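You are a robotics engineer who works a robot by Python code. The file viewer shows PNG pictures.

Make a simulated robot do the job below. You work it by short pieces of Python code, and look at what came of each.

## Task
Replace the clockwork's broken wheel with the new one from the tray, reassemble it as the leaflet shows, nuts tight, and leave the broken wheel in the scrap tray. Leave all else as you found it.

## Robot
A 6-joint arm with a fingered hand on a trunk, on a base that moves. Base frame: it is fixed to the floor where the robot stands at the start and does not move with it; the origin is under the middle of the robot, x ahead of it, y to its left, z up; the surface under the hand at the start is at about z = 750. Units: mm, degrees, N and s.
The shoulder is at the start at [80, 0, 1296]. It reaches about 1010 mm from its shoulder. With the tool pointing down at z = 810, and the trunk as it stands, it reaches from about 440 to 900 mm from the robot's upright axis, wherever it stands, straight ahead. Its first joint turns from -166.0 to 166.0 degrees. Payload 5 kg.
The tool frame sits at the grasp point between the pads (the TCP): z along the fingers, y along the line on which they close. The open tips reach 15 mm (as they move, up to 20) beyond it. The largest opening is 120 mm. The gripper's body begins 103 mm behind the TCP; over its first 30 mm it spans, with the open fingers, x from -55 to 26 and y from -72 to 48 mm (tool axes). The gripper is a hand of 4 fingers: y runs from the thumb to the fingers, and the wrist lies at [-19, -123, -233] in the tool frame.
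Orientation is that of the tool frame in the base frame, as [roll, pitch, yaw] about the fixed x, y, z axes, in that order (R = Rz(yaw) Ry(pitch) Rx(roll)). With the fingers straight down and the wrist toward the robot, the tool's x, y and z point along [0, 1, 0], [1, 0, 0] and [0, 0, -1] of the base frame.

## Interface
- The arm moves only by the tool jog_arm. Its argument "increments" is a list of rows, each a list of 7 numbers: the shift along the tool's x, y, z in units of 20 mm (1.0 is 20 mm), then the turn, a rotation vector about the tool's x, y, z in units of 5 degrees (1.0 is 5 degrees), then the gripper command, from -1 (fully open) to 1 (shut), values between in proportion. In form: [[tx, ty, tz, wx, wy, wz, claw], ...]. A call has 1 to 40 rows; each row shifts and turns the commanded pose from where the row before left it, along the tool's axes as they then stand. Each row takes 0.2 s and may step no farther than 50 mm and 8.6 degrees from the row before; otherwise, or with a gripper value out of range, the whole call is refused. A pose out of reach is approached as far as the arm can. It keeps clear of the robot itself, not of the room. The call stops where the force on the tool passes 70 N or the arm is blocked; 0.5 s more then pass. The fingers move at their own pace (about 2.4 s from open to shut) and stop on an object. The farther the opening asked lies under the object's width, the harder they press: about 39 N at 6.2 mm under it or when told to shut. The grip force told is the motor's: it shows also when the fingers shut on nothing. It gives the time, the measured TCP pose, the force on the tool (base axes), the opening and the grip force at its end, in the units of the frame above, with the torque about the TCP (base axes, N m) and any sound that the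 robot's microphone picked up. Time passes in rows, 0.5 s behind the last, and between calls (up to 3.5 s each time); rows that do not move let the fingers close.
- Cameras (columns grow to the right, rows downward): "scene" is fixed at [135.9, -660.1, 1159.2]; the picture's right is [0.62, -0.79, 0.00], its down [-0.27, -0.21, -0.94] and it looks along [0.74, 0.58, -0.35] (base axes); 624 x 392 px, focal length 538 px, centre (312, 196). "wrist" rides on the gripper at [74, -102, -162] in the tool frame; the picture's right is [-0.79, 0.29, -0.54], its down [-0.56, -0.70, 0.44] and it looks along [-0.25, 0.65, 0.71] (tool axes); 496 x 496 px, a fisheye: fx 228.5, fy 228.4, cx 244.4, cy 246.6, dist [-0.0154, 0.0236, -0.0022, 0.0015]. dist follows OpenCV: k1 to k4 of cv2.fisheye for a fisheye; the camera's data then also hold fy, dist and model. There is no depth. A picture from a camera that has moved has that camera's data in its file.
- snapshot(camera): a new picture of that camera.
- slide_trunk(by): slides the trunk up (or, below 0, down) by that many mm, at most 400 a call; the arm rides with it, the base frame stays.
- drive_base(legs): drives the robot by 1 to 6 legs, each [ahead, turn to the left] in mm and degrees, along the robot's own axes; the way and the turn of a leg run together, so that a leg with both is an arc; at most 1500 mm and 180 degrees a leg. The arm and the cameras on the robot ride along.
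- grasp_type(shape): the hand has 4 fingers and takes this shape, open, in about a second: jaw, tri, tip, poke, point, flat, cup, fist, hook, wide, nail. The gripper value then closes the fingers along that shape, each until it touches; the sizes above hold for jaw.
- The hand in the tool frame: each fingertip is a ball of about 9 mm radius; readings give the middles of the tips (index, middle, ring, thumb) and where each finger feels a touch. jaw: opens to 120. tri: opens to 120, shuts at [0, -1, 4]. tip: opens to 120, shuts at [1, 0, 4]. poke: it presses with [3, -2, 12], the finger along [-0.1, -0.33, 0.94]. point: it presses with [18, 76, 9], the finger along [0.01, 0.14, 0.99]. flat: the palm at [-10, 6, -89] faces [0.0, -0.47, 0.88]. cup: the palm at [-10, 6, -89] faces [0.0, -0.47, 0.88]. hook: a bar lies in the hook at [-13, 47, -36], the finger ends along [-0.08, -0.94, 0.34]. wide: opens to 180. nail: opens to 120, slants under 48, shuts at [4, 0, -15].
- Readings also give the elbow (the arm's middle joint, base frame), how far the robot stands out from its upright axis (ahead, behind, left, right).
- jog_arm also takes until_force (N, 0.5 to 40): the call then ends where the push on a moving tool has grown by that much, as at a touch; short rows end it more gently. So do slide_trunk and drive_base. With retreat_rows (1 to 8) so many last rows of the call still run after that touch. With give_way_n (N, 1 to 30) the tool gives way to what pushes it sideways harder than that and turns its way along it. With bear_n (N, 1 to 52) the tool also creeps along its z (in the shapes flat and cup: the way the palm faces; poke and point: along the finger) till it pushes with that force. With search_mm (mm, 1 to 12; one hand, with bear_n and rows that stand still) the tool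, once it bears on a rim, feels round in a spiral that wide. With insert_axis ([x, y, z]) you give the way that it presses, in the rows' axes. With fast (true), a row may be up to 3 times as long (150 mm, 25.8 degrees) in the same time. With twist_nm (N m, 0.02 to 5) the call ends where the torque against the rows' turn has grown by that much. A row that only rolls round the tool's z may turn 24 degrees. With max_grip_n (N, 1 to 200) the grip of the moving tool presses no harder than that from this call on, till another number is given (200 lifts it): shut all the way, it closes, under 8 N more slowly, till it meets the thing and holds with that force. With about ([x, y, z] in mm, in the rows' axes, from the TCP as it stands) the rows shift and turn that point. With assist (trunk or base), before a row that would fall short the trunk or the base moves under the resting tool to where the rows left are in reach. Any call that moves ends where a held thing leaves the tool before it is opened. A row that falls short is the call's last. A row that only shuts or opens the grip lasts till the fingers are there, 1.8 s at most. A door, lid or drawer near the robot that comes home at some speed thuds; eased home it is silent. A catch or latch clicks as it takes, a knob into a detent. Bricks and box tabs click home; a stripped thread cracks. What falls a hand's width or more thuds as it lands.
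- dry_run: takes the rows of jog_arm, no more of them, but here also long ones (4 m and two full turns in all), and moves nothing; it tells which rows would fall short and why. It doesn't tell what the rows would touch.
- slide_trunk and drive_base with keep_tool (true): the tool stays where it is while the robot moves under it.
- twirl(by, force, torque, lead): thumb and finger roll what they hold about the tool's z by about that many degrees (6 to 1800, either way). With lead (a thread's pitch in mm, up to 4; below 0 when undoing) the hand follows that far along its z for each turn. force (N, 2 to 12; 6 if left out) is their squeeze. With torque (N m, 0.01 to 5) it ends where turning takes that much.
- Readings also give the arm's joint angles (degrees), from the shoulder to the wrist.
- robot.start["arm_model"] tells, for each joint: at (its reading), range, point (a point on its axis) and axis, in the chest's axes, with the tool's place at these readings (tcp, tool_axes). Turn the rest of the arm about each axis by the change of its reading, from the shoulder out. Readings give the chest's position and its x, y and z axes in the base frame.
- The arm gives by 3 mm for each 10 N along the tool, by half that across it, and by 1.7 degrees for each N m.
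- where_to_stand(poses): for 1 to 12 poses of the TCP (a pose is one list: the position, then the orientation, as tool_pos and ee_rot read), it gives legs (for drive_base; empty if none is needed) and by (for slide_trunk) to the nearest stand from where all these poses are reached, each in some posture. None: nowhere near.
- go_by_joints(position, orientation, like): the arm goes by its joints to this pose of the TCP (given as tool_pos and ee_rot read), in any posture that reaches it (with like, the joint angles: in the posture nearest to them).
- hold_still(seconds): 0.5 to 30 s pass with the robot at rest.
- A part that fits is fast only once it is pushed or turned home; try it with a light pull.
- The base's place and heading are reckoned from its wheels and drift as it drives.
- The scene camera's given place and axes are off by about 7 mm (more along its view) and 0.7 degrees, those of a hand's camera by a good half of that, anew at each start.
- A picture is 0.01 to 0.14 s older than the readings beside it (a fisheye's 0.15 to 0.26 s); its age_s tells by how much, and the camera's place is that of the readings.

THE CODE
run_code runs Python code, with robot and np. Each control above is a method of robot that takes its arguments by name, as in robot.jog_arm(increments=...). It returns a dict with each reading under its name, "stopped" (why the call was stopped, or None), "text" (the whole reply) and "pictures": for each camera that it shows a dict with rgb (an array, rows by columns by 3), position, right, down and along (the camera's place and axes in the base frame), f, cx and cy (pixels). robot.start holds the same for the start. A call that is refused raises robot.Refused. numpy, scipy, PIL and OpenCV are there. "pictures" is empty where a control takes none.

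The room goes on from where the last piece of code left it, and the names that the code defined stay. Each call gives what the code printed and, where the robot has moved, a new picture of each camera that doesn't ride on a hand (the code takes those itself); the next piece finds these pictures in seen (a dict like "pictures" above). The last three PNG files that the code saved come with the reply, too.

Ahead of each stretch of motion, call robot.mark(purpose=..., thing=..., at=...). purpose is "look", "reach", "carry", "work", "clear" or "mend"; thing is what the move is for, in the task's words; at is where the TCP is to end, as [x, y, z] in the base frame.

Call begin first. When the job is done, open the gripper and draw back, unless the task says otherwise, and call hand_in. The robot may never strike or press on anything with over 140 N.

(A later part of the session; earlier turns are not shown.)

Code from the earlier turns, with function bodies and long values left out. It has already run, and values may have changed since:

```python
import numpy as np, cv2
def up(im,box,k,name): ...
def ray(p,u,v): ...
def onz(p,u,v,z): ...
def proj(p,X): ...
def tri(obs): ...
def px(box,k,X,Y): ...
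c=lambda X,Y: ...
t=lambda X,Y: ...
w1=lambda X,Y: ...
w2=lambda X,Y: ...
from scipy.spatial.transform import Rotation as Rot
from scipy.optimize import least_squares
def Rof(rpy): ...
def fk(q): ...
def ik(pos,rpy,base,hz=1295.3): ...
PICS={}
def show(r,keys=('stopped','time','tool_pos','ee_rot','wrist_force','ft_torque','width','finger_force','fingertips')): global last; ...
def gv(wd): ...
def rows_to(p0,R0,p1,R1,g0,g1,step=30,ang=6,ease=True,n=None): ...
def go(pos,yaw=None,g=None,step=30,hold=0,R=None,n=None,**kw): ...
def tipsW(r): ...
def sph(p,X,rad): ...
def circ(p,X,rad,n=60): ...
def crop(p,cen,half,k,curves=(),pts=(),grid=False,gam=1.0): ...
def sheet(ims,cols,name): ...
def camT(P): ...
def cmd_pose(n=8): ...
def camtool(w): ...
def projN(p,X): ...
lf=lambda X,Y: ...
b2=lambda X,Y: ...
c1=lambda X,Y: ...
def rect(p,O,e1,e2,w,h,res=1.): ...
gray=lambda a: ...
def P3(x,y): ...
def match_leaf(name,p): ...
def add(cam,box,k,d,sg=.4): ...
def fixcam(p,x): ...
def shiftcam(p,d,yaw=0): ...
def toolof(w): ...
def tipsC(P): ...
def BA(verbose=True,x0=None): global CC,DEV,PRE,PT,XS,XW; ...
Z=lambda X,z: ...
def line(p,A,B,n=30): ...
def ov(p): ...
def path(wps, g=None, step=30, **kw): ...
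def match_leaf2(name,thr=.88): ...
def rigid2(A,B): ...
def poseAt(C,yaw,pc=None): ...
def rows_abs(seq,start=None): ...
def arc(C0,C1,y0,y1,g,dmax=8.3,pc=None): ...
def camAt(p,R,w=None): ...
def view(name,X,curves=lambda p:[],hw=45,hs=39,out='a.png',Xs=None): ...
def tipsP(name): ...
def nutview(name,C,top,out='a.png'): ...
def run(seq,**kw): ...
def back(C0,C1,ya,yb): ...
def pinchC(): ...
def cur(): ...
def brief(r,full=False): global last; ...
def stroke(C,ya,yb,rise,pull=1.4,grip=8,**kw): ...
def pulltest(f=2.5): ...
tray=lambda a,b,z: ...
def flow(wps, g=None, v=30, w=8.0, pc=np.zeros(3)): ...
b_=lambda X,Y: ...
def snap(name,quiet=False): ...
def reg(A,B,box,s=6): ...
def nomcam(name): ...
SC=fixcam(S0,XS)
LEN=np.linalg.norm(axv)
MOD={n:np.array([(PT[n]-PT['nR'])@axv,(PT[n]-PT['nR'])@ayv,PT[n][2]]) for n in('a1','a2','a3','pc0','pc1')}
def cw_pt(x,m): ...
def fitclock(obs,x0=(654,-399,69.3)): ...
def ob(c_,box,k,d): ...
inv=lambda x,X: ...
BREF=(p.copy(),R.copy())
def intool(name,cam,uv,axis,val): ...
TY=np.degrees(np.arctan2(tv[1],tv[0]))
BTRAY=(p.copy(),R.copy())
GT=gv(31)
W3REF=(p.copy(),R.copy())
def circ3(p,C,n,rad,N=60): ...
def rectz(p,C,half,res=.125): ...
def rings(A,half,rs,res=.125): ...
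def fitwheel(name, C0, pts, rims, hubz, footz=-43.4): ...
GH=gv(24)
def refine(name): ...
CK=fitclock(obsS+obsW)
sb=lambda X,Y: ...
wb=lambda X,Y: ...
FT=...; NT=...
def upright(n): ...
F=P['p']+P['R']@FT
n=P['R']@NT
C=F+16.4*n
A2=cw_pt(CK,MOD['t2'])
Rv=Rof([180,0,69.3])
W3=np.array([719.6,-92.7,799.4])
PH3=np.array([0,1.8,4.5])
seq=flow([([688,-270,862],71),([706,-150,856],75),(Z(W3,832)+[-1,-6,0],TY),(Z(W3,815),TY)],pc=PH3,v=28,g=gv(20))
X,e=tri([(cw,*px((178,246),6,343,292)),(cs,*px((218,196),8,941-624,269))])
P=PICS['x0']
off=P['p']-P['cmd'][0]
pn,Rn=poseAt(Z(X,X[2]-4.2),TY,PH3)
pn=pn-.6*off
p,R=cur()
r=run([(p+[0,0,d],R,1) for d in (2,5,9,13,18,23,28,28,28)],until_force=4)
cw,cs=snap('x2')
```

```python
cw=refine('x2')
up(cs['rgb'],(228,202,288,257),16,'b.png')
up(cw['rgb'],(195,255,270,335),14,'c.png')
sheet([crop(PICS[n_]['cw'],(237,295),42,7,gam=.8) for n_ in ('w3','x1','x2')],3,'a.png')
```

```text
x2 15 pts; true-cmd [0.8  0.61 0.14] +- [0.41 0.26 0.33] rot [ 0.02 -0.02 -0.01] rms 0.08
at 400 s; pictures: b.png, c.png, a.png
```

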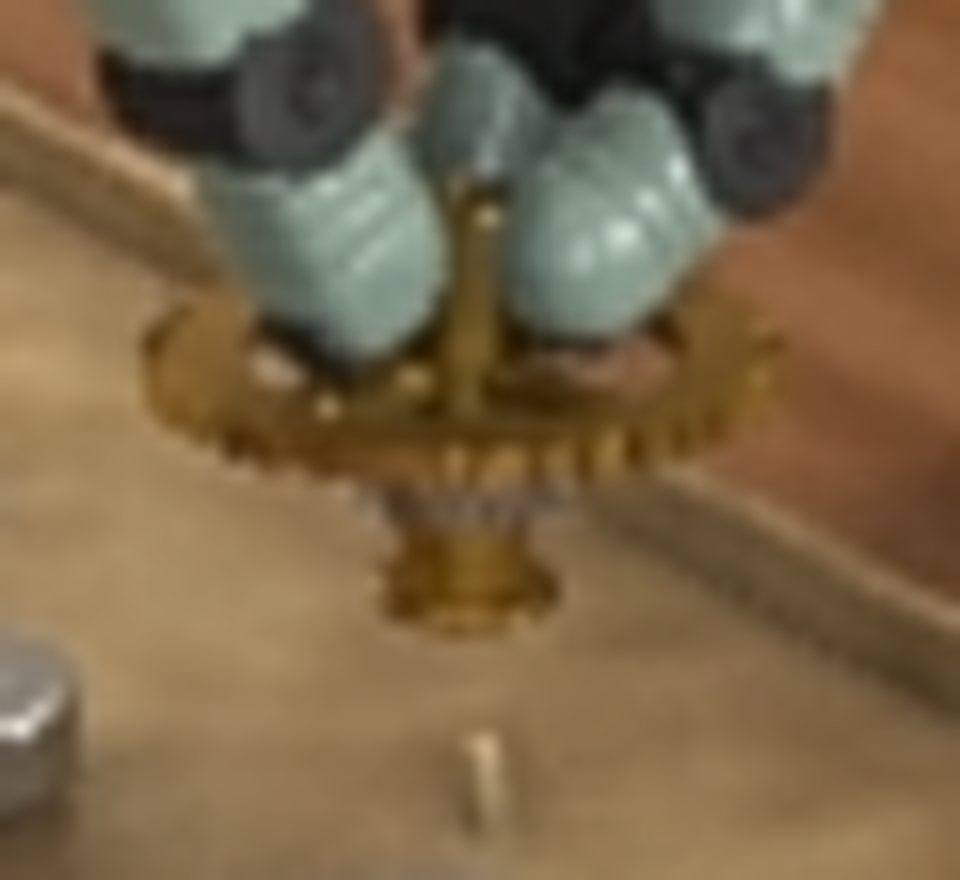

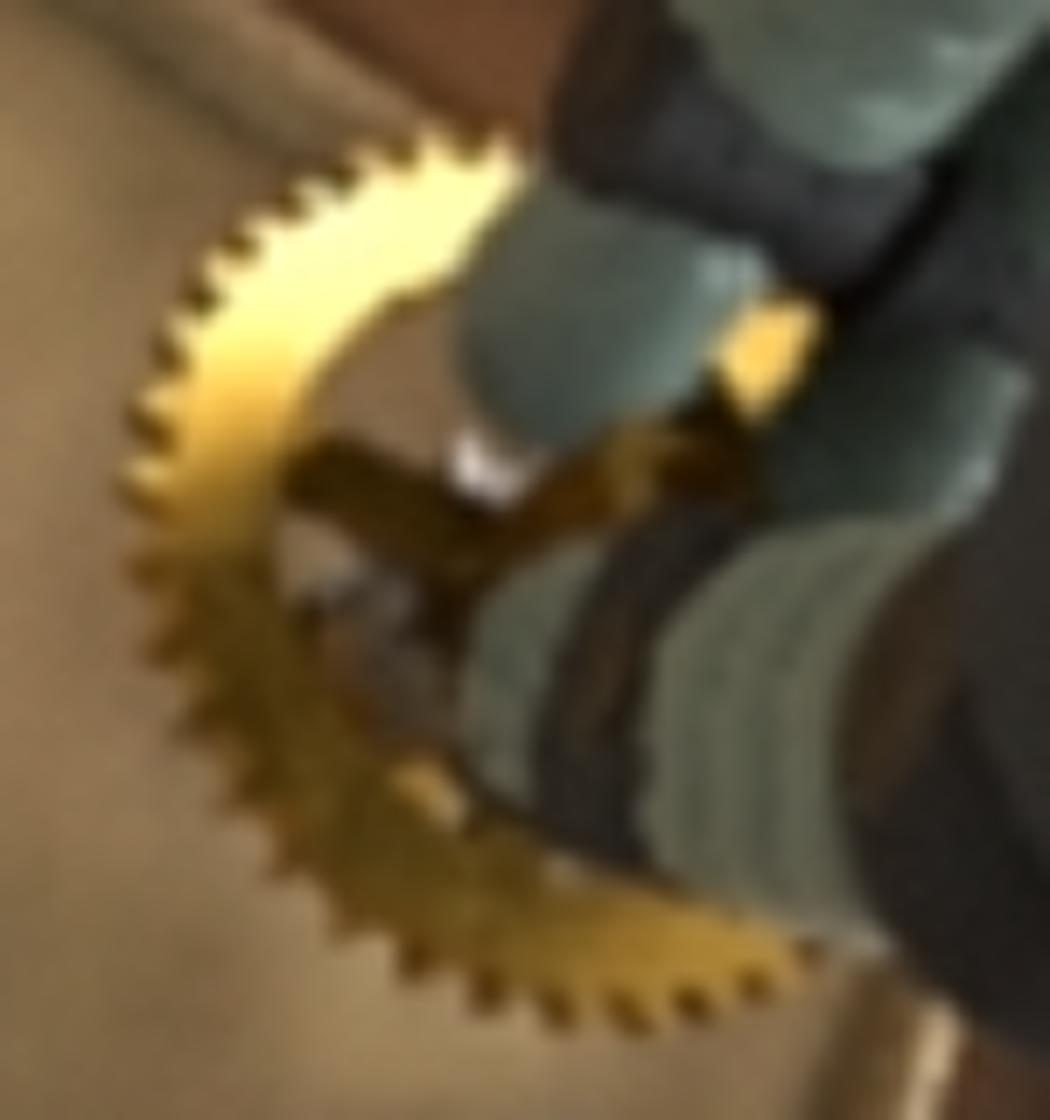

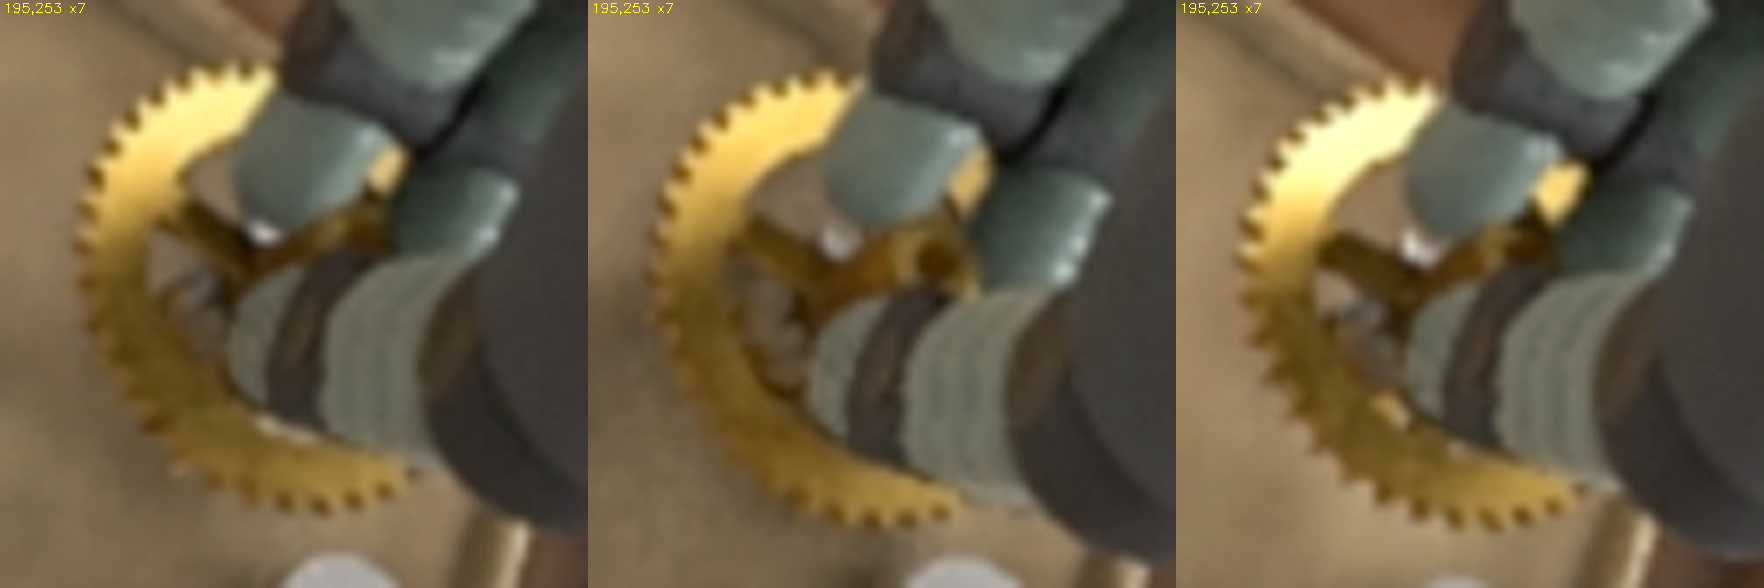

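```python
sb=lambda X,Y:np.array(px((228,202),16,X,Y));wb=lambda X,Y:np.array(px((195,255),14,X,Y));P=PICS['x2']
def fitwheel(name,C0,pts,rims,hubz,footz=-43.4,prior=.2):
    def un(x): 
        n=np.array([x[3],x[4],1.]);return x[:3],n/np.linalg.norm(n)
    def f(x):
        C,n=un(x);r=[x[3:5]/prior]
        for c_,h,uv,sg in pts: r.append((proj(c_,C+h*n)-uv)/sg)
        for c_,rad,uvs in rims:
            for uv in uvs:
                o,d=ray(c_,*uv);X=o+d*((C-o)@n)/(d@n);v=(X-C)/np.linalg.norm(X-C);tg=np.cross(n,v)
                a=proj(c_,C+rad*v);b=proj(c_,C+rad*v+tg)-a;b/=np.linalg.norm(b);e=uv-a
                r.append([(e[0]*b[1]-e[1]*b[0])/.5])
        return np.concatenate(r)
    s=least_squares(f,np.r_[C0,0,0],loss='soft_l1');C,n=un(s.x);P=PICS[name]
    foot=C+(hubz+footz)*n;J=s.jac;cov=np.linalg.inv(J.T@J);h=hubz+footz
    Gm=np.array([[1,0,0,h,0],[0,1,0,0,h]]);sd=np.sqrt(np.diag(Gm@cov@Gm.T))
    print('face',C,'n',n,'foot',foot,'+-',sd,'res',s.fun.round(1))
    ft=P['R'].T@(foot-P['p']);nt=P['R'].T@n;print('tool: foot',ft,'face',P['R'].T@(C-P['p']),'n',nt,'tilt',np.degrees(np.arccos(n[2])).round(1));return ft,nt,C,n
FT,NT,C,n=fitwheel('x2',P['p']-[0,0,17],[(cs,16,sb(470,195),np.array([1,.6])),(cs,-25.3,sb(469,588),np.array([.3,.7])),(cs,0,sb(462,348),np.array([.3,.6])),(cw,16,wb(690,495),.8)],
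  [(cw,22.7,[wb(*q) for q in ((272,540),(305,400),(380,305),(285,620),(345,735),(470,850),(560,890))]),(cw,32.5,[wb(*q) for q in ((135,480),(205,265),(305,185),(440,130),(600,1020),(720,1015))]),
   (cs,32.5,[sb(*q) for q in ((300,428),(460,447),(620,432))])],16)
view('x2',C,lambda p:[circ3(p,C,n,32.5),circ3(p,C,n,22.7),circ3(p,C+16*n,n,6.2,16),circ3(p,C-27.4*n,n,9.3,20)],hw=45,hs=31)
```

```text
face [720.11 -92.07 810.94] n [0.05 0.05 1.  ] foot [718.86 -93.34 783.6 ] +- [0.69 0.59] res [ 0.2  0.2 -1.1 -0.1 -0.  -1.4 -0.6 -0.7 -0.2 -0.5 -0.   1.  -0.1 -0.3
  0.  -0.6 -1.7 -0.  -1.  -0.5 -2.8  0.4 -0.7  2.2  0.7 -0.1]
tool: foot [-1.27 -0.69 43.79] face [ 0.25  0.27 16.45] n [ 0.06  0.03 -1.  ] tilt 3.7
at 400 s; pictures: a.png
```

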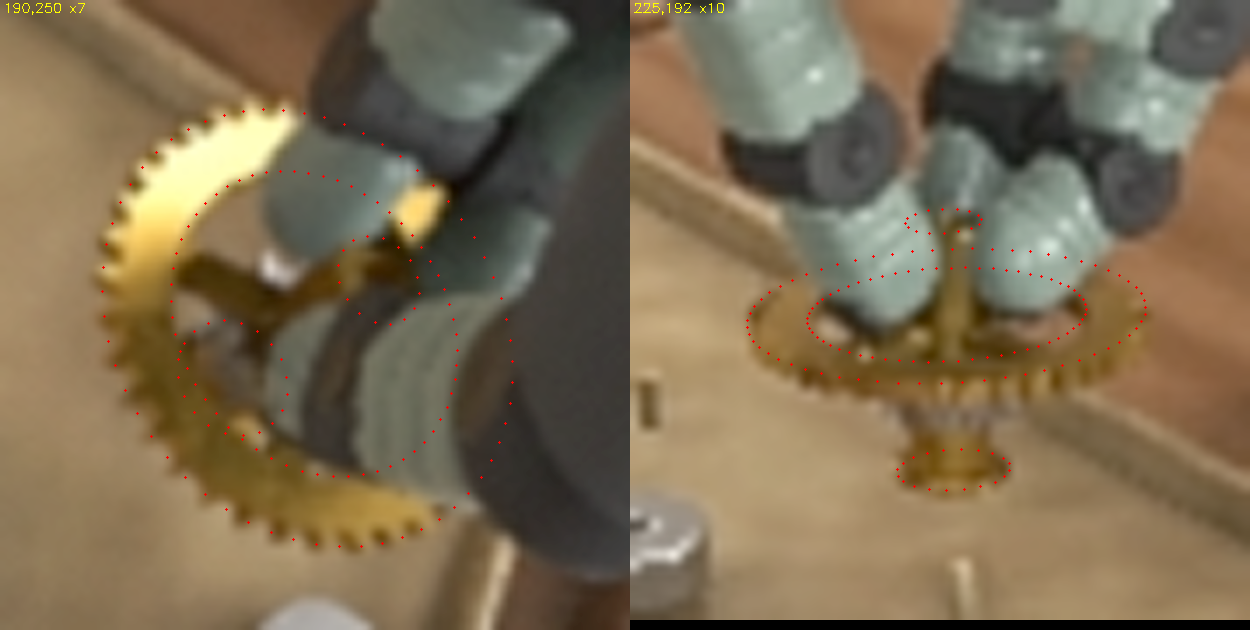

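```python
def tilted(seq,pc,nt,k=1.0):
    a=np.cross(nt,[0,0,-1.]);rv=a/np.linalg.norm(a)*np.arcsin(np.linalg.norm(a))*k;out=[]
    for i,(p,R,g) in enumerate(seq):
        R2=R@Rot.from_rotvec(rv*min(1,(i+1)/(len(seq)-3))).as_matrix();out.append((p+R@pc-R2@pc,R2,g))
    return out
A3=cw_pt(CK,MOD['t3']);print(A3)
p,R=cur();F0=p+R@FT
seq=tilted(flow([(F0+[-6,-10,40],76),([695,-185,858],73),(Z(A3,858)+[1,25,0],69.3),(Z(A3,836),69.3)],pc=FT,v=25),FT,NT,1.1)
run(seq+[seq[-1]]*3);brief(last,True)
snap('x3');cw=refine('x3');cs=PICS['x3']['cs']
up(cs['rgb'],(347,222,417,302),14,'b.png')
up(cw['rgb'],(190,255,270,335),14,'c.png')
```

```text
[ 669.64 -359.19  828.8 ]
time: 403.4 | tool_pos: [669.6, -360.7, 878.3] | ee_rot: [177.8, -3.6, 69.4] | wrist_force: [-0.2, 1.0, -0.8] | mean force: [-0.2, -0.17, -1.24] | ft_torque: [-0.01, 0.01, -0.01] | width: 2.8 | finger_force: 7.7 | touch: [[6.0, 4.8, 4.2], [-6.3, 3.6, 4.2], -, [0.7, -6.3, 4.3]]
time: 403.4 | tool_pos: [669.6, -360.7, 878.3] | ee_rot: [177.8, -3.6, 69.4] | wrist_force: [-0.2, 1.0, -0.8] | mean force: [-0.2, -0.17, -1.24] | ft_torque: [-0.01, 0.01, -0.01] | width: 2.8 | finger_force: 7.7 | fingertips: [[10.8, 8.8, 5.5], [-11.8, 6.5, 3.8], [-33.1, -5.0, -77.5], [-0.2, -14.0, 3.0]] | touch: [[6.0, 4.8, 4.2], [-6.3, 3.6, 4.2], -, [0.7, -6.3, 4.3]]
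cmd [ 668.14 -360.14  879.96] cam [ 1.85  0.89 -0.78] read [ 1.46 -0.56 -1.66]
x3 27 pts; true-cmd [ 1.73  0.98 -0.79] +- [0.18 0.24 0.27] rot [ 0.04 -0.01  0.02] rms 0.08
at 403 s; pictures: scene, b.png, c.png
```

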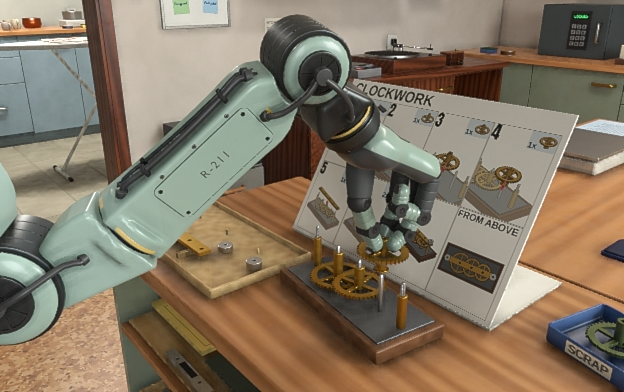

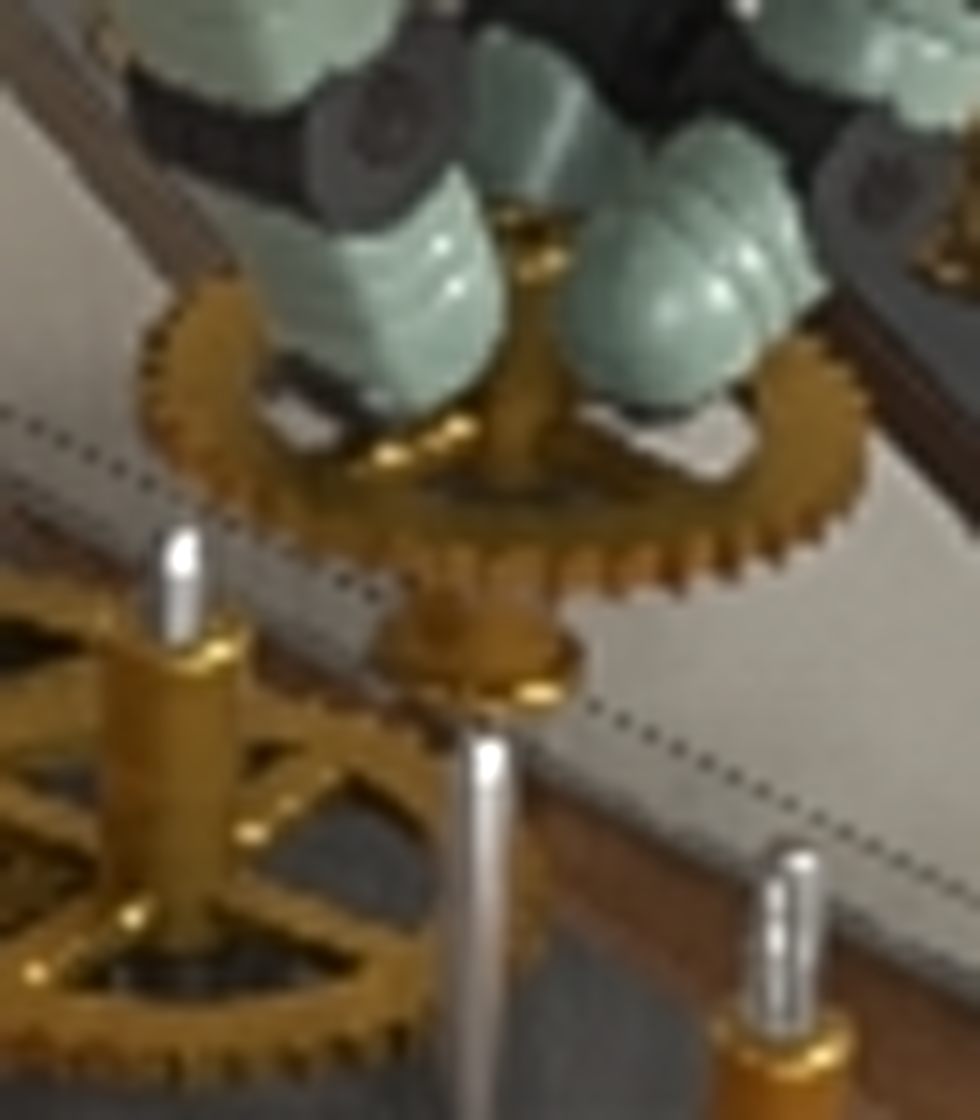

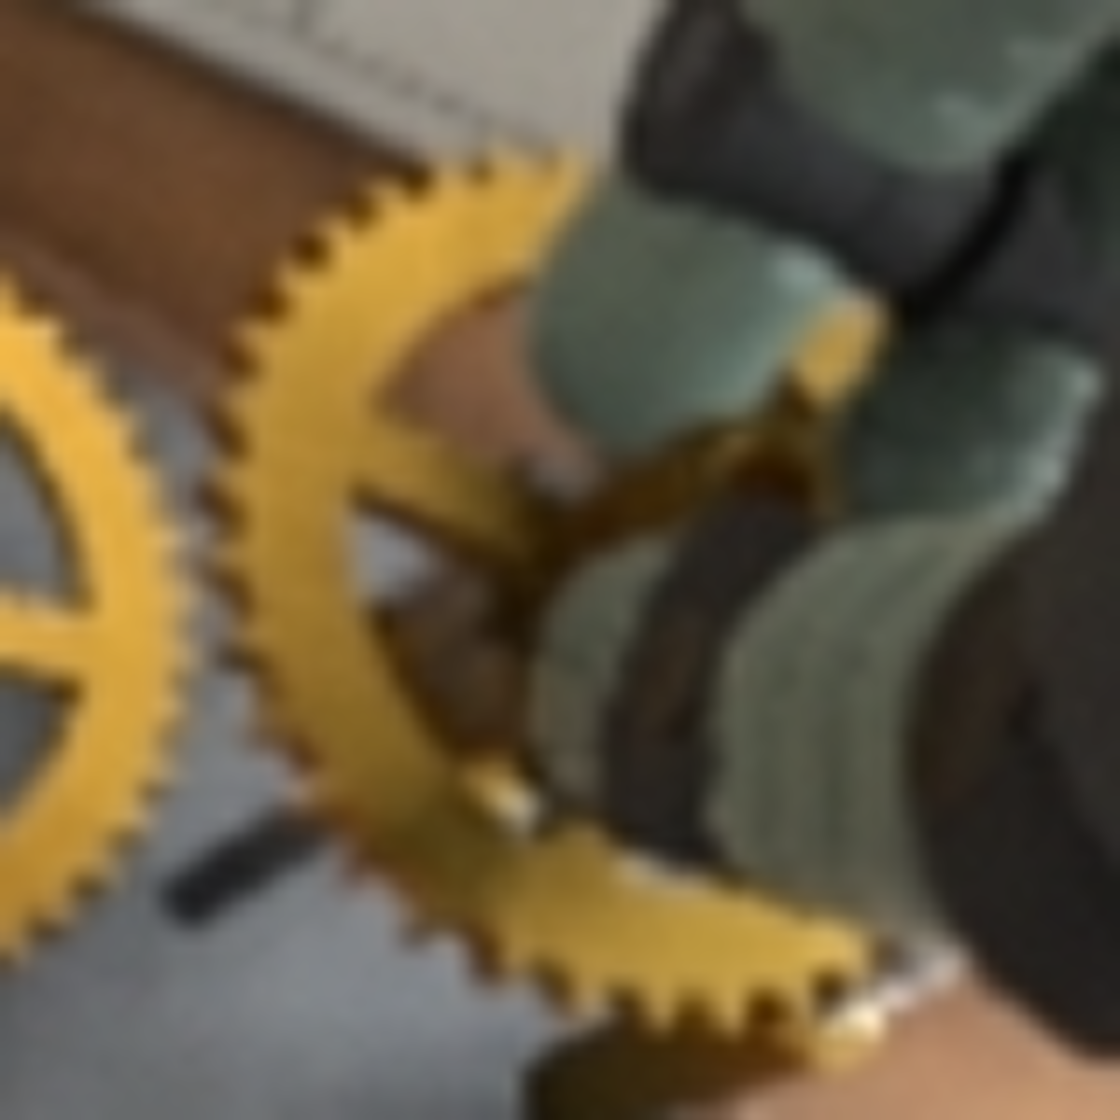

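```python
sb=lambda X,Y:np.array(px((347,222),14,X,Y));wb=lambda X,Y:np.array(px((190,255),14,X,Y));P=PICS['x3']
CK3=fitclock(ob(SC,(347,222),14,dict(t2=(182,527),t3=(487,737),sR=(795,852)))+ob(cw,(190,255),14,dict(f3=(188,898))));A3=cw_pt(CK3,MOD['t3']);print(A3,cw_pt(CK,MOD['t3']))
FT,NT,C,n=fitwheel('x3',P['p']-[0,0,17],[(cs,16,sb(523,237),np.array([.7,.6])),(cs,-25.3,sb(478,657),np.array([.3,.7])),(cs,0,sb(505,408),np.array([.3,.6])),(cw,16,wb(755,490),.8)],
  [(cw,22.7,[wb(*q) for q in ((350,540),(375,400),(450,305),(365,620),(425,745),(500,820),(625,878),(690,890))]),(cw,32.5,[wb(*q) for q in ((215,480),(275,280),(380,190),(505,150),(665,1030),(730,1033))]),
   (cs,32.5,[sb(*q) for q in ((300,515),(500,556),(700,545))]),(cs,22.7,[sb(*q) for q in ((255,405),(310,452),(755,440),(720,480))])],16)
view('x3',C,lambda p:[circ3(p,C,n,32.5),circ3(p,C,n,22.7),circ3(p,C+16*n,n,6.2,16),circ3(p,C-27.4*n,n,9.3,20),line(p,A3,Z(A3,774.2))],hw=45,hs=39)
```

```text
clock [ 655.04 -398.38   69.28] res {'t2s': array([0. , 0.3]), 't3s': array([-0. , -0.1]), 'sRs': array([-0.2, -0.3]), 'f3w': array([ 0.3, -0. ])}
[ 669.79 -359.38  828.8 ] [ 669.64 -359.19  828.8 ]
face [ 670.91 -358.62  862.34] n [ 0.03 -0.03  1.  ] foot [ 670.14 -357.84  834.96] +- [0.59 0.48] res [ 0.1 -0.1 -0.5 -0.5  0.2 -0.9 -0.6 -1.4  0.8 -0.   0.4  0.3 -1.1  0.3
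 -0.4 -0.4  0.  -0.5  0.5 -0.5 -0.7 -1.7 -0.9 -1.2  0.2  0.7  1.3 -0.1
  0.3 -0.  -0.4]
tool: foot [-1.45 -1.94 44.16] face [-0.18  0.12 16.87] n [ 0.05  0.08 -1.  ] tilt 2.3
at 403 s; pictures: a.png
```

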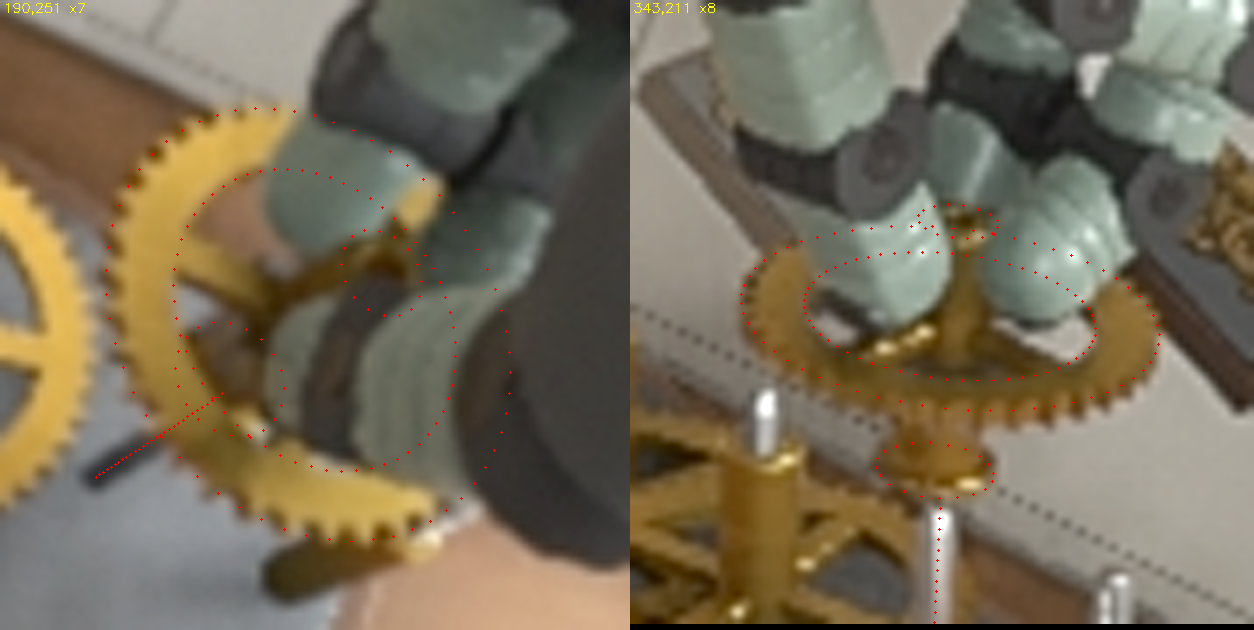

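```python
p,R=cur();foot=P['p']+P['R']@FT;dxy=Z(A3-foot,0);print(dxy)
F0=p+R@FT+dxy;R1=upright(n).as_matrix()@R;q=F0-R1@FT
r=run([(q-[0,0,d],R1,1) for d in (.5,1.5,3.5,5.5,7.5,10,13,16,20,20)],until_force=2.5);brief(r,True)
snap('x4');cw=refine('x4');P=PICS['x4'];F=P['p']+P['R']@FT;n=P['R']@NT;C=F+27.4*n;print(F,n)
view('x4',C,lambda p:[circ3(p,C,n,32.5),circ3(p,C,n,22.7),circ3(p,F,n,9.3,20),line(p,A3,Z(A3,774.2))],hw=45,hs=39)
```

```text
[-0.34 -1.54  0.  ]
time: 405.6 | tool_pos: [666.0, -359.8, 860.0] | ee_rot: [175.8, -2.4, 69.6] | wrist_force: [-0.4, -0.6, -1.2] | ft_torque: [0.01, -0.01, 0.0] | width: 2.1 | finger_force: 8.2 | touch: [[6.5, 4.0, 5.0], [-6.0, 2.7, 4.1], -, [-0.8, -6.4, 3.9]]
time: 405.6 | tool_pos: [666.0, -359.8, 860.0] | ee_rot: [175.8, -2.4, 69.6] | wrist_force: [-0.4, -0.6, -1.2] | ft_torque: [0.01, -0.01, 0.0] | width: 2.1 | finger_force: 8.2 | fingertips: [[11.7, 8.0, 4.3], [-11.9, 7.2, 3.5], [-33.1, -5.0, -77.5], [0.0, -14.0, 3.9]] | touch: [[6.5, 4.0, 5.0], [-6.0, 2.7, 4.1], -, [-0.8, -6.4, 3.9]]
cmd [ 666.47 -360.39  859.42] cam [0.51 0.13 0.25] read [-0.47  0.59  0.58]
x4 26 pts; true-cmd [0.56 0.97 2.06] +- [0.19 0.24 0.28] rot [-0.09 -0.01  0.01] rms 0.06
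[ 668.43 -359.53  817.28] [0. 0. 1.]
at 406 s; pictures: scene, a.png
```

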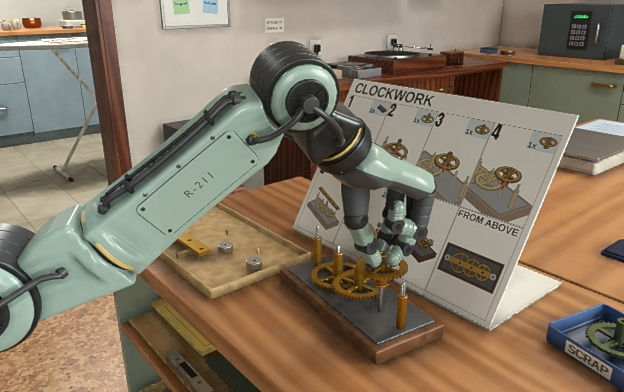

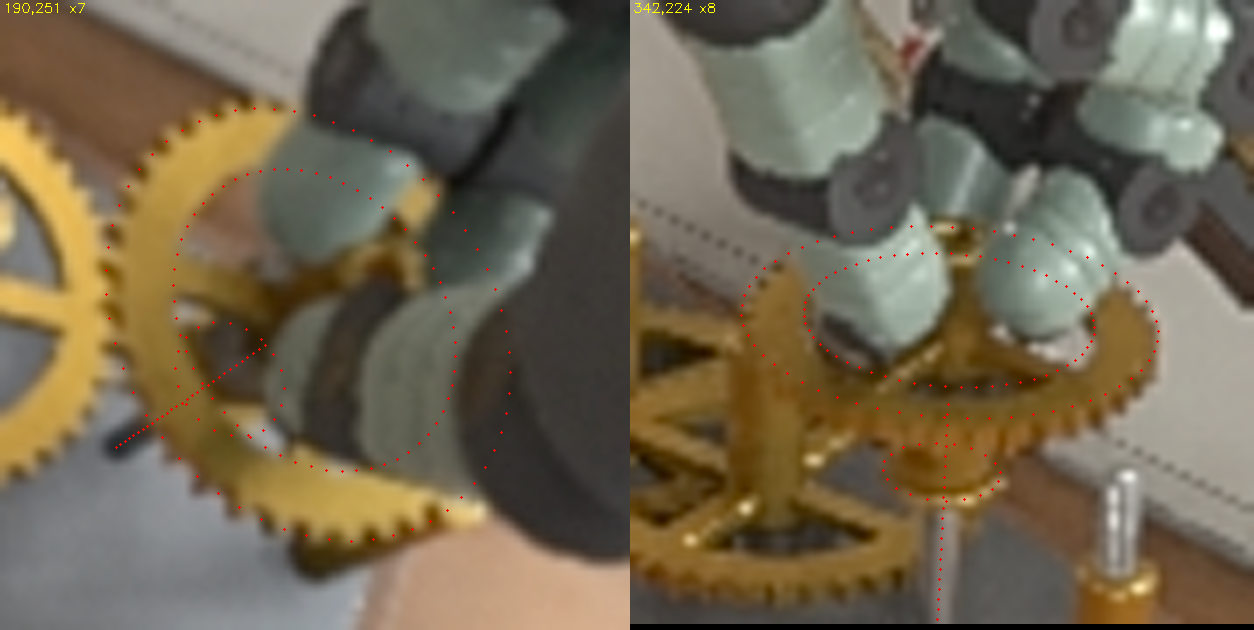

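```python
p,R=cur();q=p+[1.3,.3,0]
robot.mark(purpose='work',thing='right wheel: seat it on its arbor',at=[float(v) for v in Z(q,817)])
r=run([(Z(q,z),R,1) for z in (857,853,848,843,838,834,830,827,824,822,820,818,816,814,812)],until_force=2.5);brief(r,True)
snap('x5');cw=refine('x5');P=PICS['x5'];F=P['p']+P['R']@FT;n=P['R']@NT;C=F+27.4*n;print(F,n)
view('x5',C,lambda p:[circ(p,Z(A3,817.7),6.2,16),circ(p,Z(A3,801.7),32.5)],hw=45,hs=39)
```

```text
time: 408.7 | tool_pos: [667.6, -360.3, 819.2] | ee_rot: [175.8, -2.4, 69.6] | wrist_force: [1.1, 0.1, 1.3] | ft_torque: [0.01, 0.02, -0.02] | width: 1.2 | finger_force: 7.8 | touch: [[7.0, 5.1, 4.2], [-5.8, 3.6, 4.1], -, [-0.2, -5.7, 3.8]] | stopped in row 13: the force on the tool changed by as much as was asked; the commanded pose now lies on the row's line, as far along as the tool got
time: 408.7 | tool_pos: [667.6, -360.3, 819.2] | ee_rot: [175.8, -2.4, 69.6] | wrist_force: [1.1, 0.1, 1.3] | ft_torque: [0.01, 0.02, -0.02] | width: 1.2 | finger_force: 7.8 | fingertips: [[11.7, 8.0, 4.3], [-11.9, 7.2, 3.5], [-33.1, -5.0, -77.5], [0.9, -13.4, 3.7]] | touch: [[7.0, 5.1, 4.2], [-5.8, 3.6, 4.1], -, [-0.2, -5.7, 3.8]] | stopped in row 13: the force on the tool changed by as much as was asked; the commanded pose now lies on the row's line, as far along as the tool got
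cmd [ 667.92 -359.95  819.48] cam [-0.39  0.17  0.23] read [-0.32 -0.35 -0.28]
x5 25 pts; true-cmd [-0.18  0.4  -0.53] +- [0.2  0.23 0.27] rot [-0.08  0.01  0.03] rms 0.09
[ 669.16 -359.69  774.74] [0. 0. 1.]
at 409 s; pictures: scene, a.png
```

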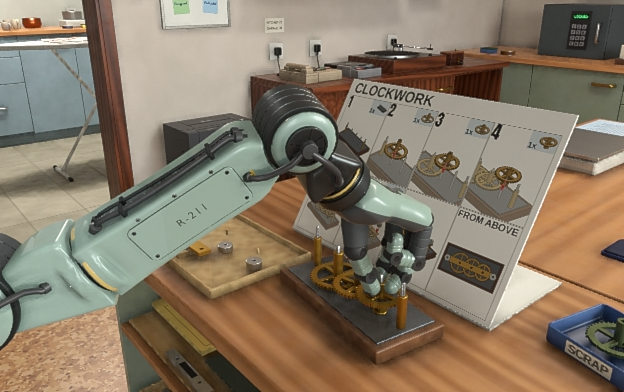

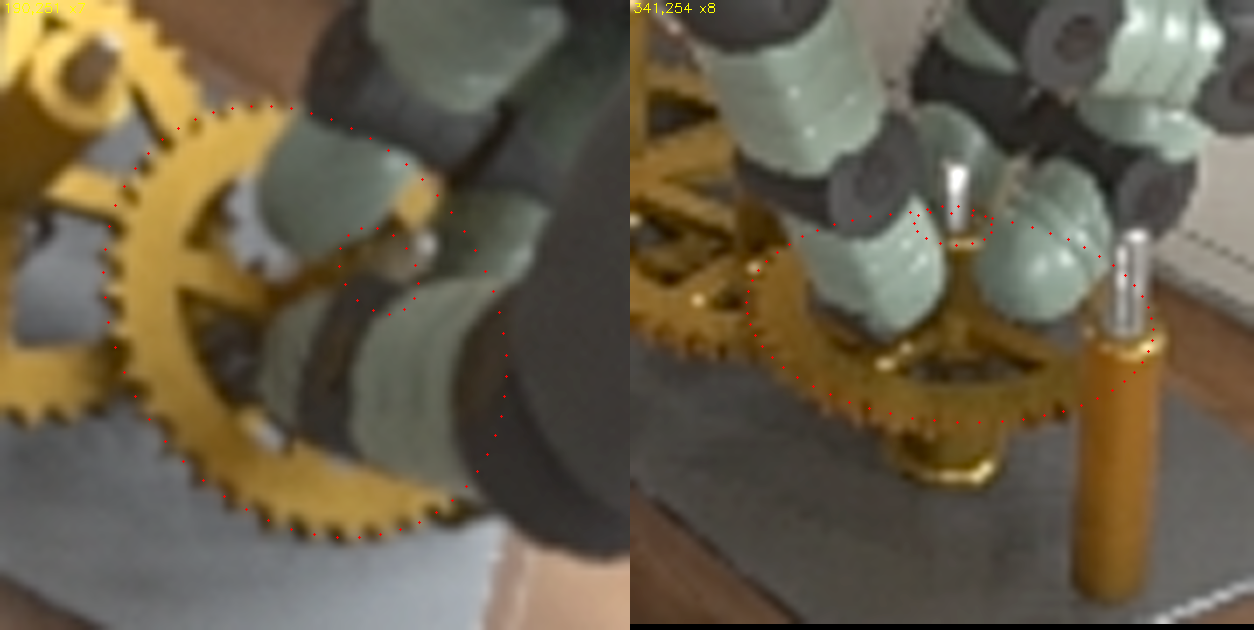

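```python
p,R=cur()
robot.mark(purpose='clear',thing='right wheel, seated',at=[float(v) for v in p+[0,0,40]])
Rv=Rof([180,0,69.4]);Rm=Rot.from_matrix([R,Rv]).mean().as_matrix()
run([(p+[0,0,.5],R,gv(12)),(p+[0,0,2],R,GH),(p+[0,0,8],R,GH),(p+[0,0,20],Rm,GH),(p+[0,1,38],Rv,GH)])
pb=BTRAY[0].copy()
robot.mark(purpose='reach',thing='bridge',at=[float(v) for v in pb])
seq=flow([([668,-300,866],70.5),([670,-120,858],74),(Z(pb,815)+[-1,-14,0],TY),(Z(pb,793),TY)],v=32,g=GT)
run(seq+[seq[-1]]*2)
snap('c0');cw=refine('c0');cs=PICS['c0']['cs']
up(cw['rgb'],(110,170,360,400),5,'a.png')
up(cs['rgb'],(295,225,435,345),8,'b.png')
up(cs['rgb'],(125,185,235,270),10,'c.png')
```

```text
time: 411.1 | tool_pos: [665.7, -356.9, 857.0] | ee_rot: [-180.0, 0.0, 69.4] | wrist_force: [-0.3, -0.2, 0.7] | ft_torque: [0.03, 0.04, -0.02] | width: 26.6 | finger_force: 0.1
time: 415.2 | tool_pos: [673.9, 67.3, 792.0] | ee_rot: [179.8, 0.1, 77.5] | wrist_force: [0.0, 0.3, 0.1] | mean force: [0.09, -0.07, -0.28] | ft_torque: [-0.04, 0.01, 0.01] | width: 31.7 | finger_force: 0.1
cmd [675.5   66.59 792.52] cam [-0.38 -0.26 -0.09] read [-1.6   0.71 -0.52]
c0 11 pts; true-cmd [-1.42 -0.59 -0.34] +- [0.77 0.59 0.47] rot [ 0.05 -0.03 -0.06] rms 0.04
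at 415 s; pictures: scene, a.png, b.png, c.png
```

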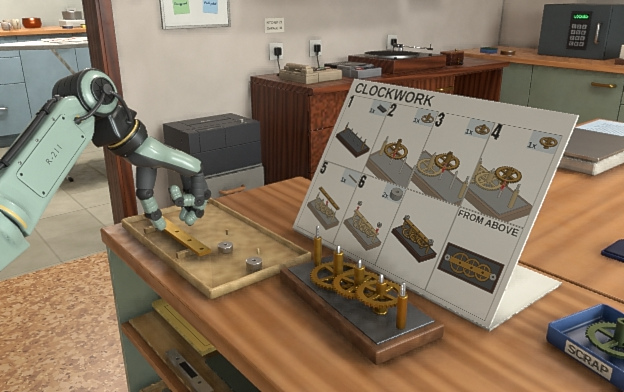

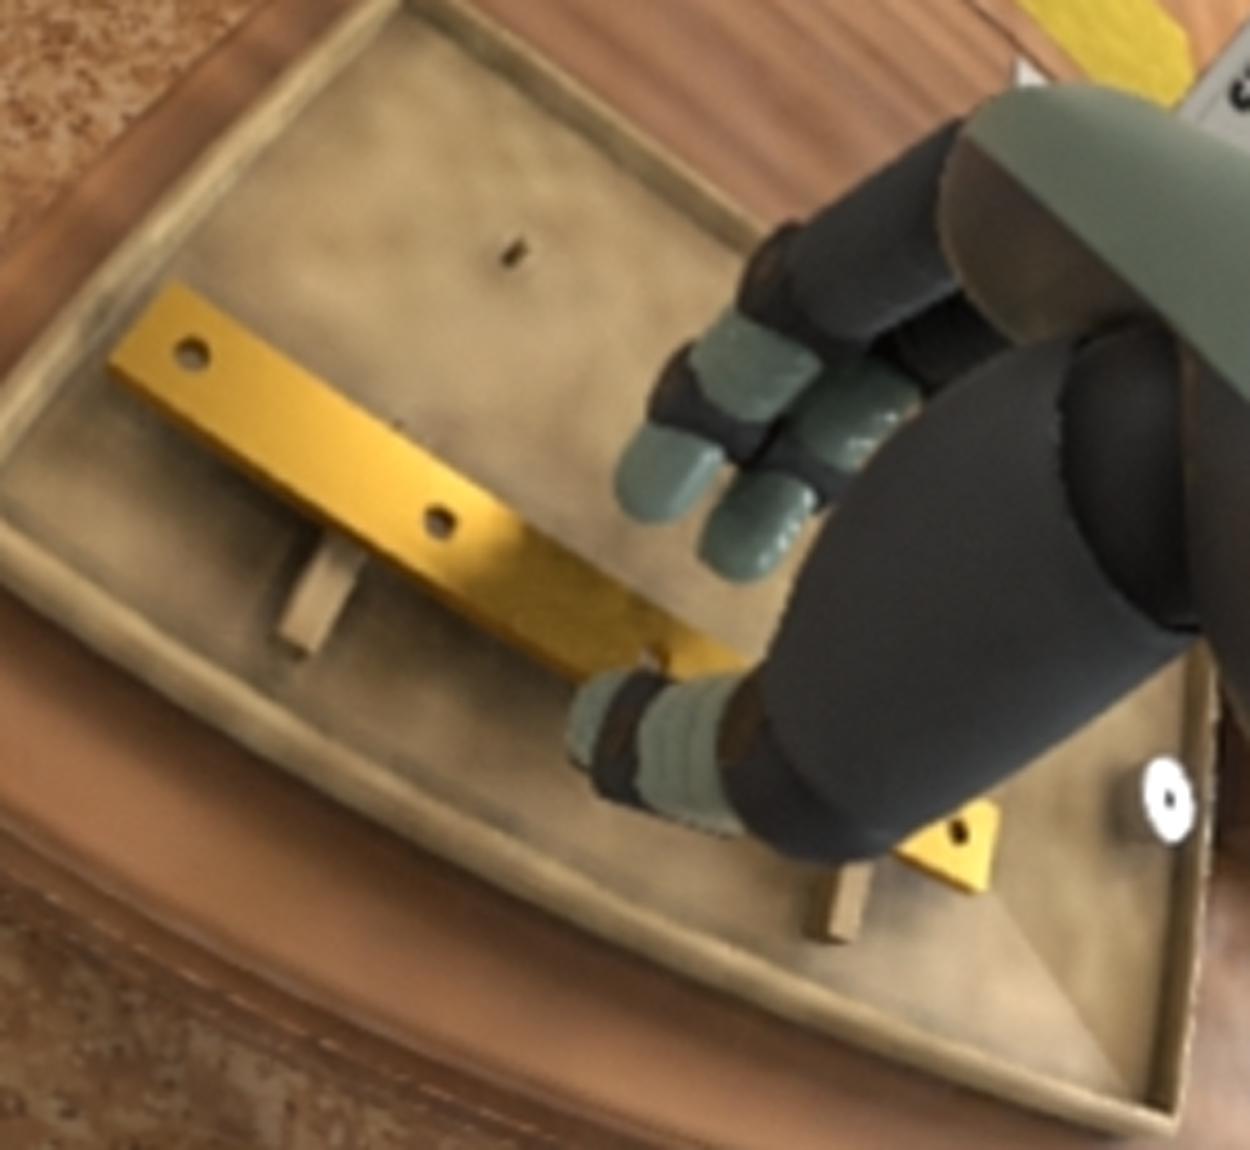

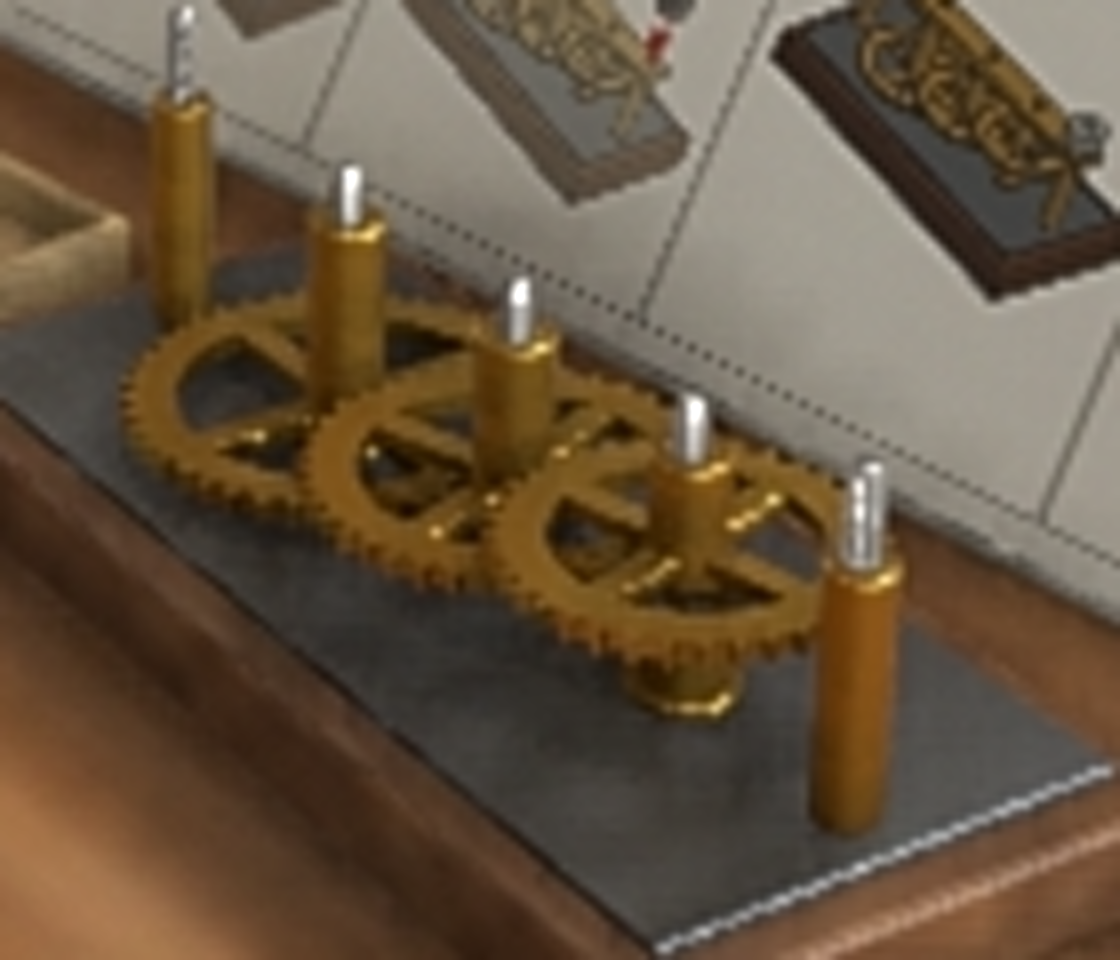

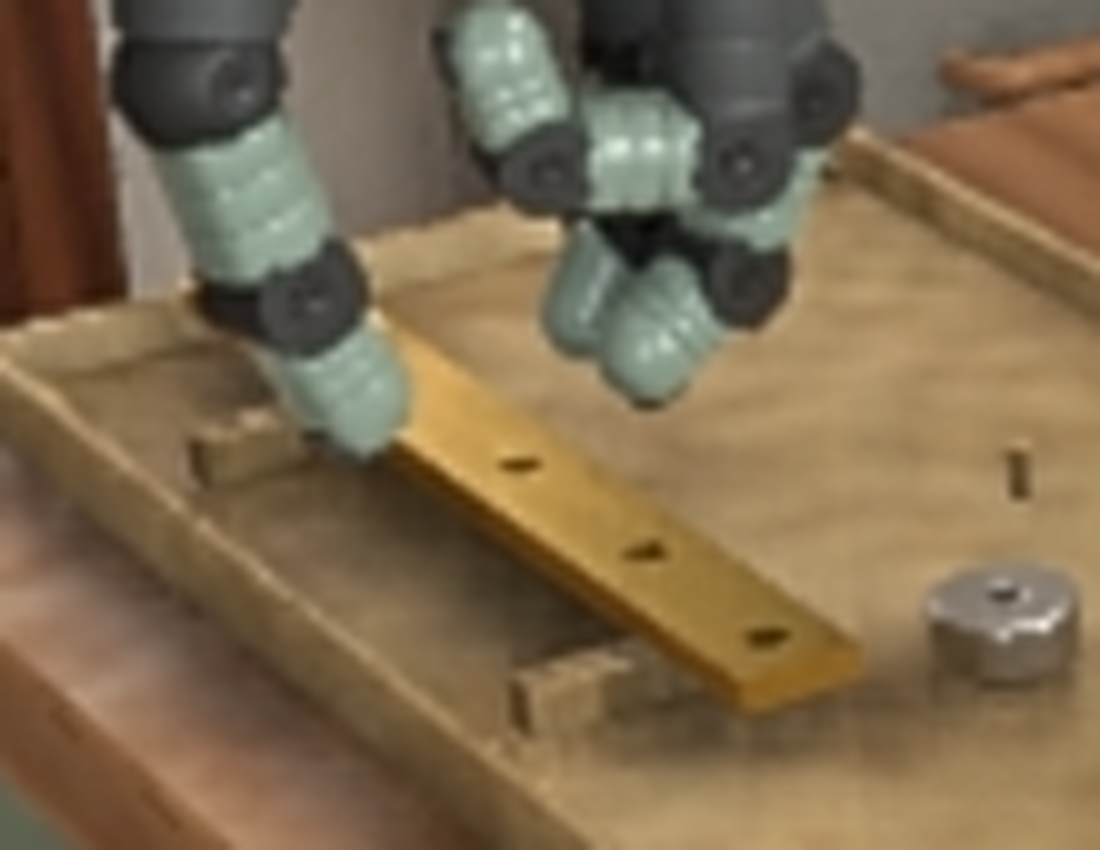

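```python
wb=lambda X,Y:np.array(px((110,170),5,X,Y));sb=lambda X,Y:np.array(px((125,185),10,X,Y))
def fitbar(obs,x0):
    def pt(x,s):
        d=np.array([np.cos(np.radians(x[3])),np.sin(np.radians(x[3])),np.tan(np.radians(x[4]))]);d/=np.linalg.norm(d);return x[:3]+(s-LEN/2)*d
    f=lambda x:np.concatenate([proj(c_,pt(x,s))-uv for c_,s,uv in obs]);r=least_squares(f,x0)
    print('bar',r.x,'res',r.fun.round(1));return r.x,pt(r.x,0),pt(r.x,LEN)
s1_,s2_,s3_=MOD['a1'][0],MOD['a2'][0],MOD['a3'][0]
x,_,_=fitbar([(cw,LEN,wb(192,353)),(cw,s1_,wb(439,521)),(cw,0,wb(958,831)),(cs,0,sb(768,637)),(cs,s3_,sb(646,551)),(cs,s2_,sb(520,464))],[676,66,772,77.5,0])
P=PICS['b3'];w3=lambda X,Y:np.array(px((110,170),5,X,Y));s3=lambda X,Y:np.array(px((280,190),7,X,Y))
xb,_,_=fitbar([(P['cw'],LEN,w3(217,303)),(P['cw'],s1_,w3(485,490)),(P['cw'],0,w3(1022,824)),(P['cs'],0,s3(873,568)),(P['cs'],s3_,s3(722,469)),(P['cs'],s2_,s3(569,372)),(P['cs'],LEN,s3(266,185))],[688,-307,854,69.4,0])
print('bridge top centre in tool, first grip',P['R'].T@(xb[:3]-P['p']))
```

```text
bar [674.3   66.19 771.92  77.74  -0.11] res [ 0.3  0.2  0.1 -0.  -0.3 -0.2 -0.2 -0.3 -0.1  0.  -0.1 -0. ]
bar [ 687.98 -308.47  854.65   69.31    0.13] res [ 0.4  0.4 -0.  -0.2 -0.3 -0.2  0.1 -0.3 -0.2  0.1 -0.5 -0.   0.2 -0.1]
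bridge top centre in tool, first grip [-0.5  -1.34  0.21]
at 415 s; pictures: none, as the robot has not moved
```

```python
P=PICS['c0'];off=P['p']-P['cmd'][0];off[2]=0
pn,Rn=poseAt(x[:3],x[3],np.array([0,-1.4,.8]));pn=pn-.6*off;print(pn)
run([(Z(pn,z),Rn,GT) for z in (787,781,776,pn[2],pn[2])],until_force=3);brief(last,True)
r=run([(*cur(),1)]*5,max_grip_n=12);brief(r,True)
snap('c1')
BM=cw_pt(CK,[LEN/2,0,826]);print(BM)
robot.mark(purpose='carry',thing='bridge back onto the clockwork',at=[float(v) for v in BREF[0]])
p,R=cur()
r=run([(p+[0,0,d],R,1) for d in (2,6,12,20,20,20)],until_force=6);brief(r,True)
cw,cs=snap('c2')
view('c2',p+[0,0,20],lambda p:[],hw=105,hs=52)
```

```text
[676.51  66.24 772.72]
time: 416.4 | tool_pos: [676.2, 66.9, 772.2] | ee_rot: [179.9, 0.1, 77.5] | wrist_force: [-0.6, 0.2, -0.2] | ft_torque: [0.02, 0.02, 0.04] | width: 31.7 | finger_force: 0.0
time: 416.4 | tool_pos: [676.2, 66.9, 772.2] | ee_rot: [179.9, 0.1, 77.5] | wrist_force: [-0.6, 0.2, -0.2] | ft_torque: [0.02, 0.02, 0.04] | width: 31.7 | finger_force: 0.0 | fingertips: [[11.0, 23.6, 4.9], [-10.9, 24.5, 4.2], [-33.3, -8.4, -65.9], [-0.1, -24.5, 2.7]]
time: 418.6 | tool_pos: [676.5, 67.0, 772.6] | ee_rot: [179.8, 0.1, 77.5] | wrist_force: [1.0, 0.3, 0.0] | mean force: [0.02, 0.05, 0.23] | ft_torque: [0.02, -0.04, -0.02] | width: 16.0 | finger_force: 12.1 | touch: [[11.2, 9.6, 4.9], [-11.0, 8.1, 4.9], -, [0.2, -12.8, 4.0]]
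time: 418.6 | tool_pos: [676.5, 67.0, 772.6] | ee_rot: [179.8, 0.1, 77.5] | wrist_force: [1.0, 0.3, 0.0] | mean force: [0.02, 0.05, 0.23] | ft_torque: [0.02, -0.04, -0.02] | width: 16.0 | finger_force: 12.1 | fingertips: [[12.0, 15.8, 4.9], [-10.8, 16.3, 4.7], [-32.9, -5.9, -77.3], [-0.2, -20.6, 2.9]] | touch: [[11.2, 9.6, 4.9], [-11.0, 8.1, 4.9], -, [0.2, -12.8, 4.0]]
cmd [676.8   66.45 772.85] cam [-0.01  0.96 -0.74] read [-0.3   0.55 -0.25]
[ 689.4  -306.87  826.  ]
time: 420.3 | tool_pos: [676.7, 67.2, 791.0] | ee_rot: [179.9, 0.1, 77.5] | wrist_force: [-0.5, 1.3, -2.4] | mean force: [0.05, -0.08, -2.18] | ft_torque: [-0.02, -0.01, -0.01] | width: 16.4 | finger_force: 11.7 | touch: [[11.7, 9.1, 5.1], [-10.7, 9.0, 3.7], -, [0.4, -12.4, 3.6]]
time: 420.3 | tool_pos: [676.7, 67.2, 791.0] | ee_rot: [179.9, 0.1, 77.5] | wrist_force: [-0.5, 1.3, -2.4] | mean force: [0.05, -0.08, -2.18] | ft_torque: [-0.02, -0.01, -0.01] | width: 16.4 | finger_force: 11.7 | fingertips: [[12.0, 15.8, 4.9], [-10.8, 16.3, 4.7], [-33.5, -5.1, -78.2], [-0.2, -20.6, 2.9]] | touch: [[11.7, 9.1, 5.1], [-10.7, 9.0, 3.7], -, [0.4, -12.4, 3.6]]
cmd [676.81  66.35 792.89] cam [-0.02  0.53 -1.17] read [-0.11  0.85 -1.89]
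at 420 s; pictures: scene, a.png
```

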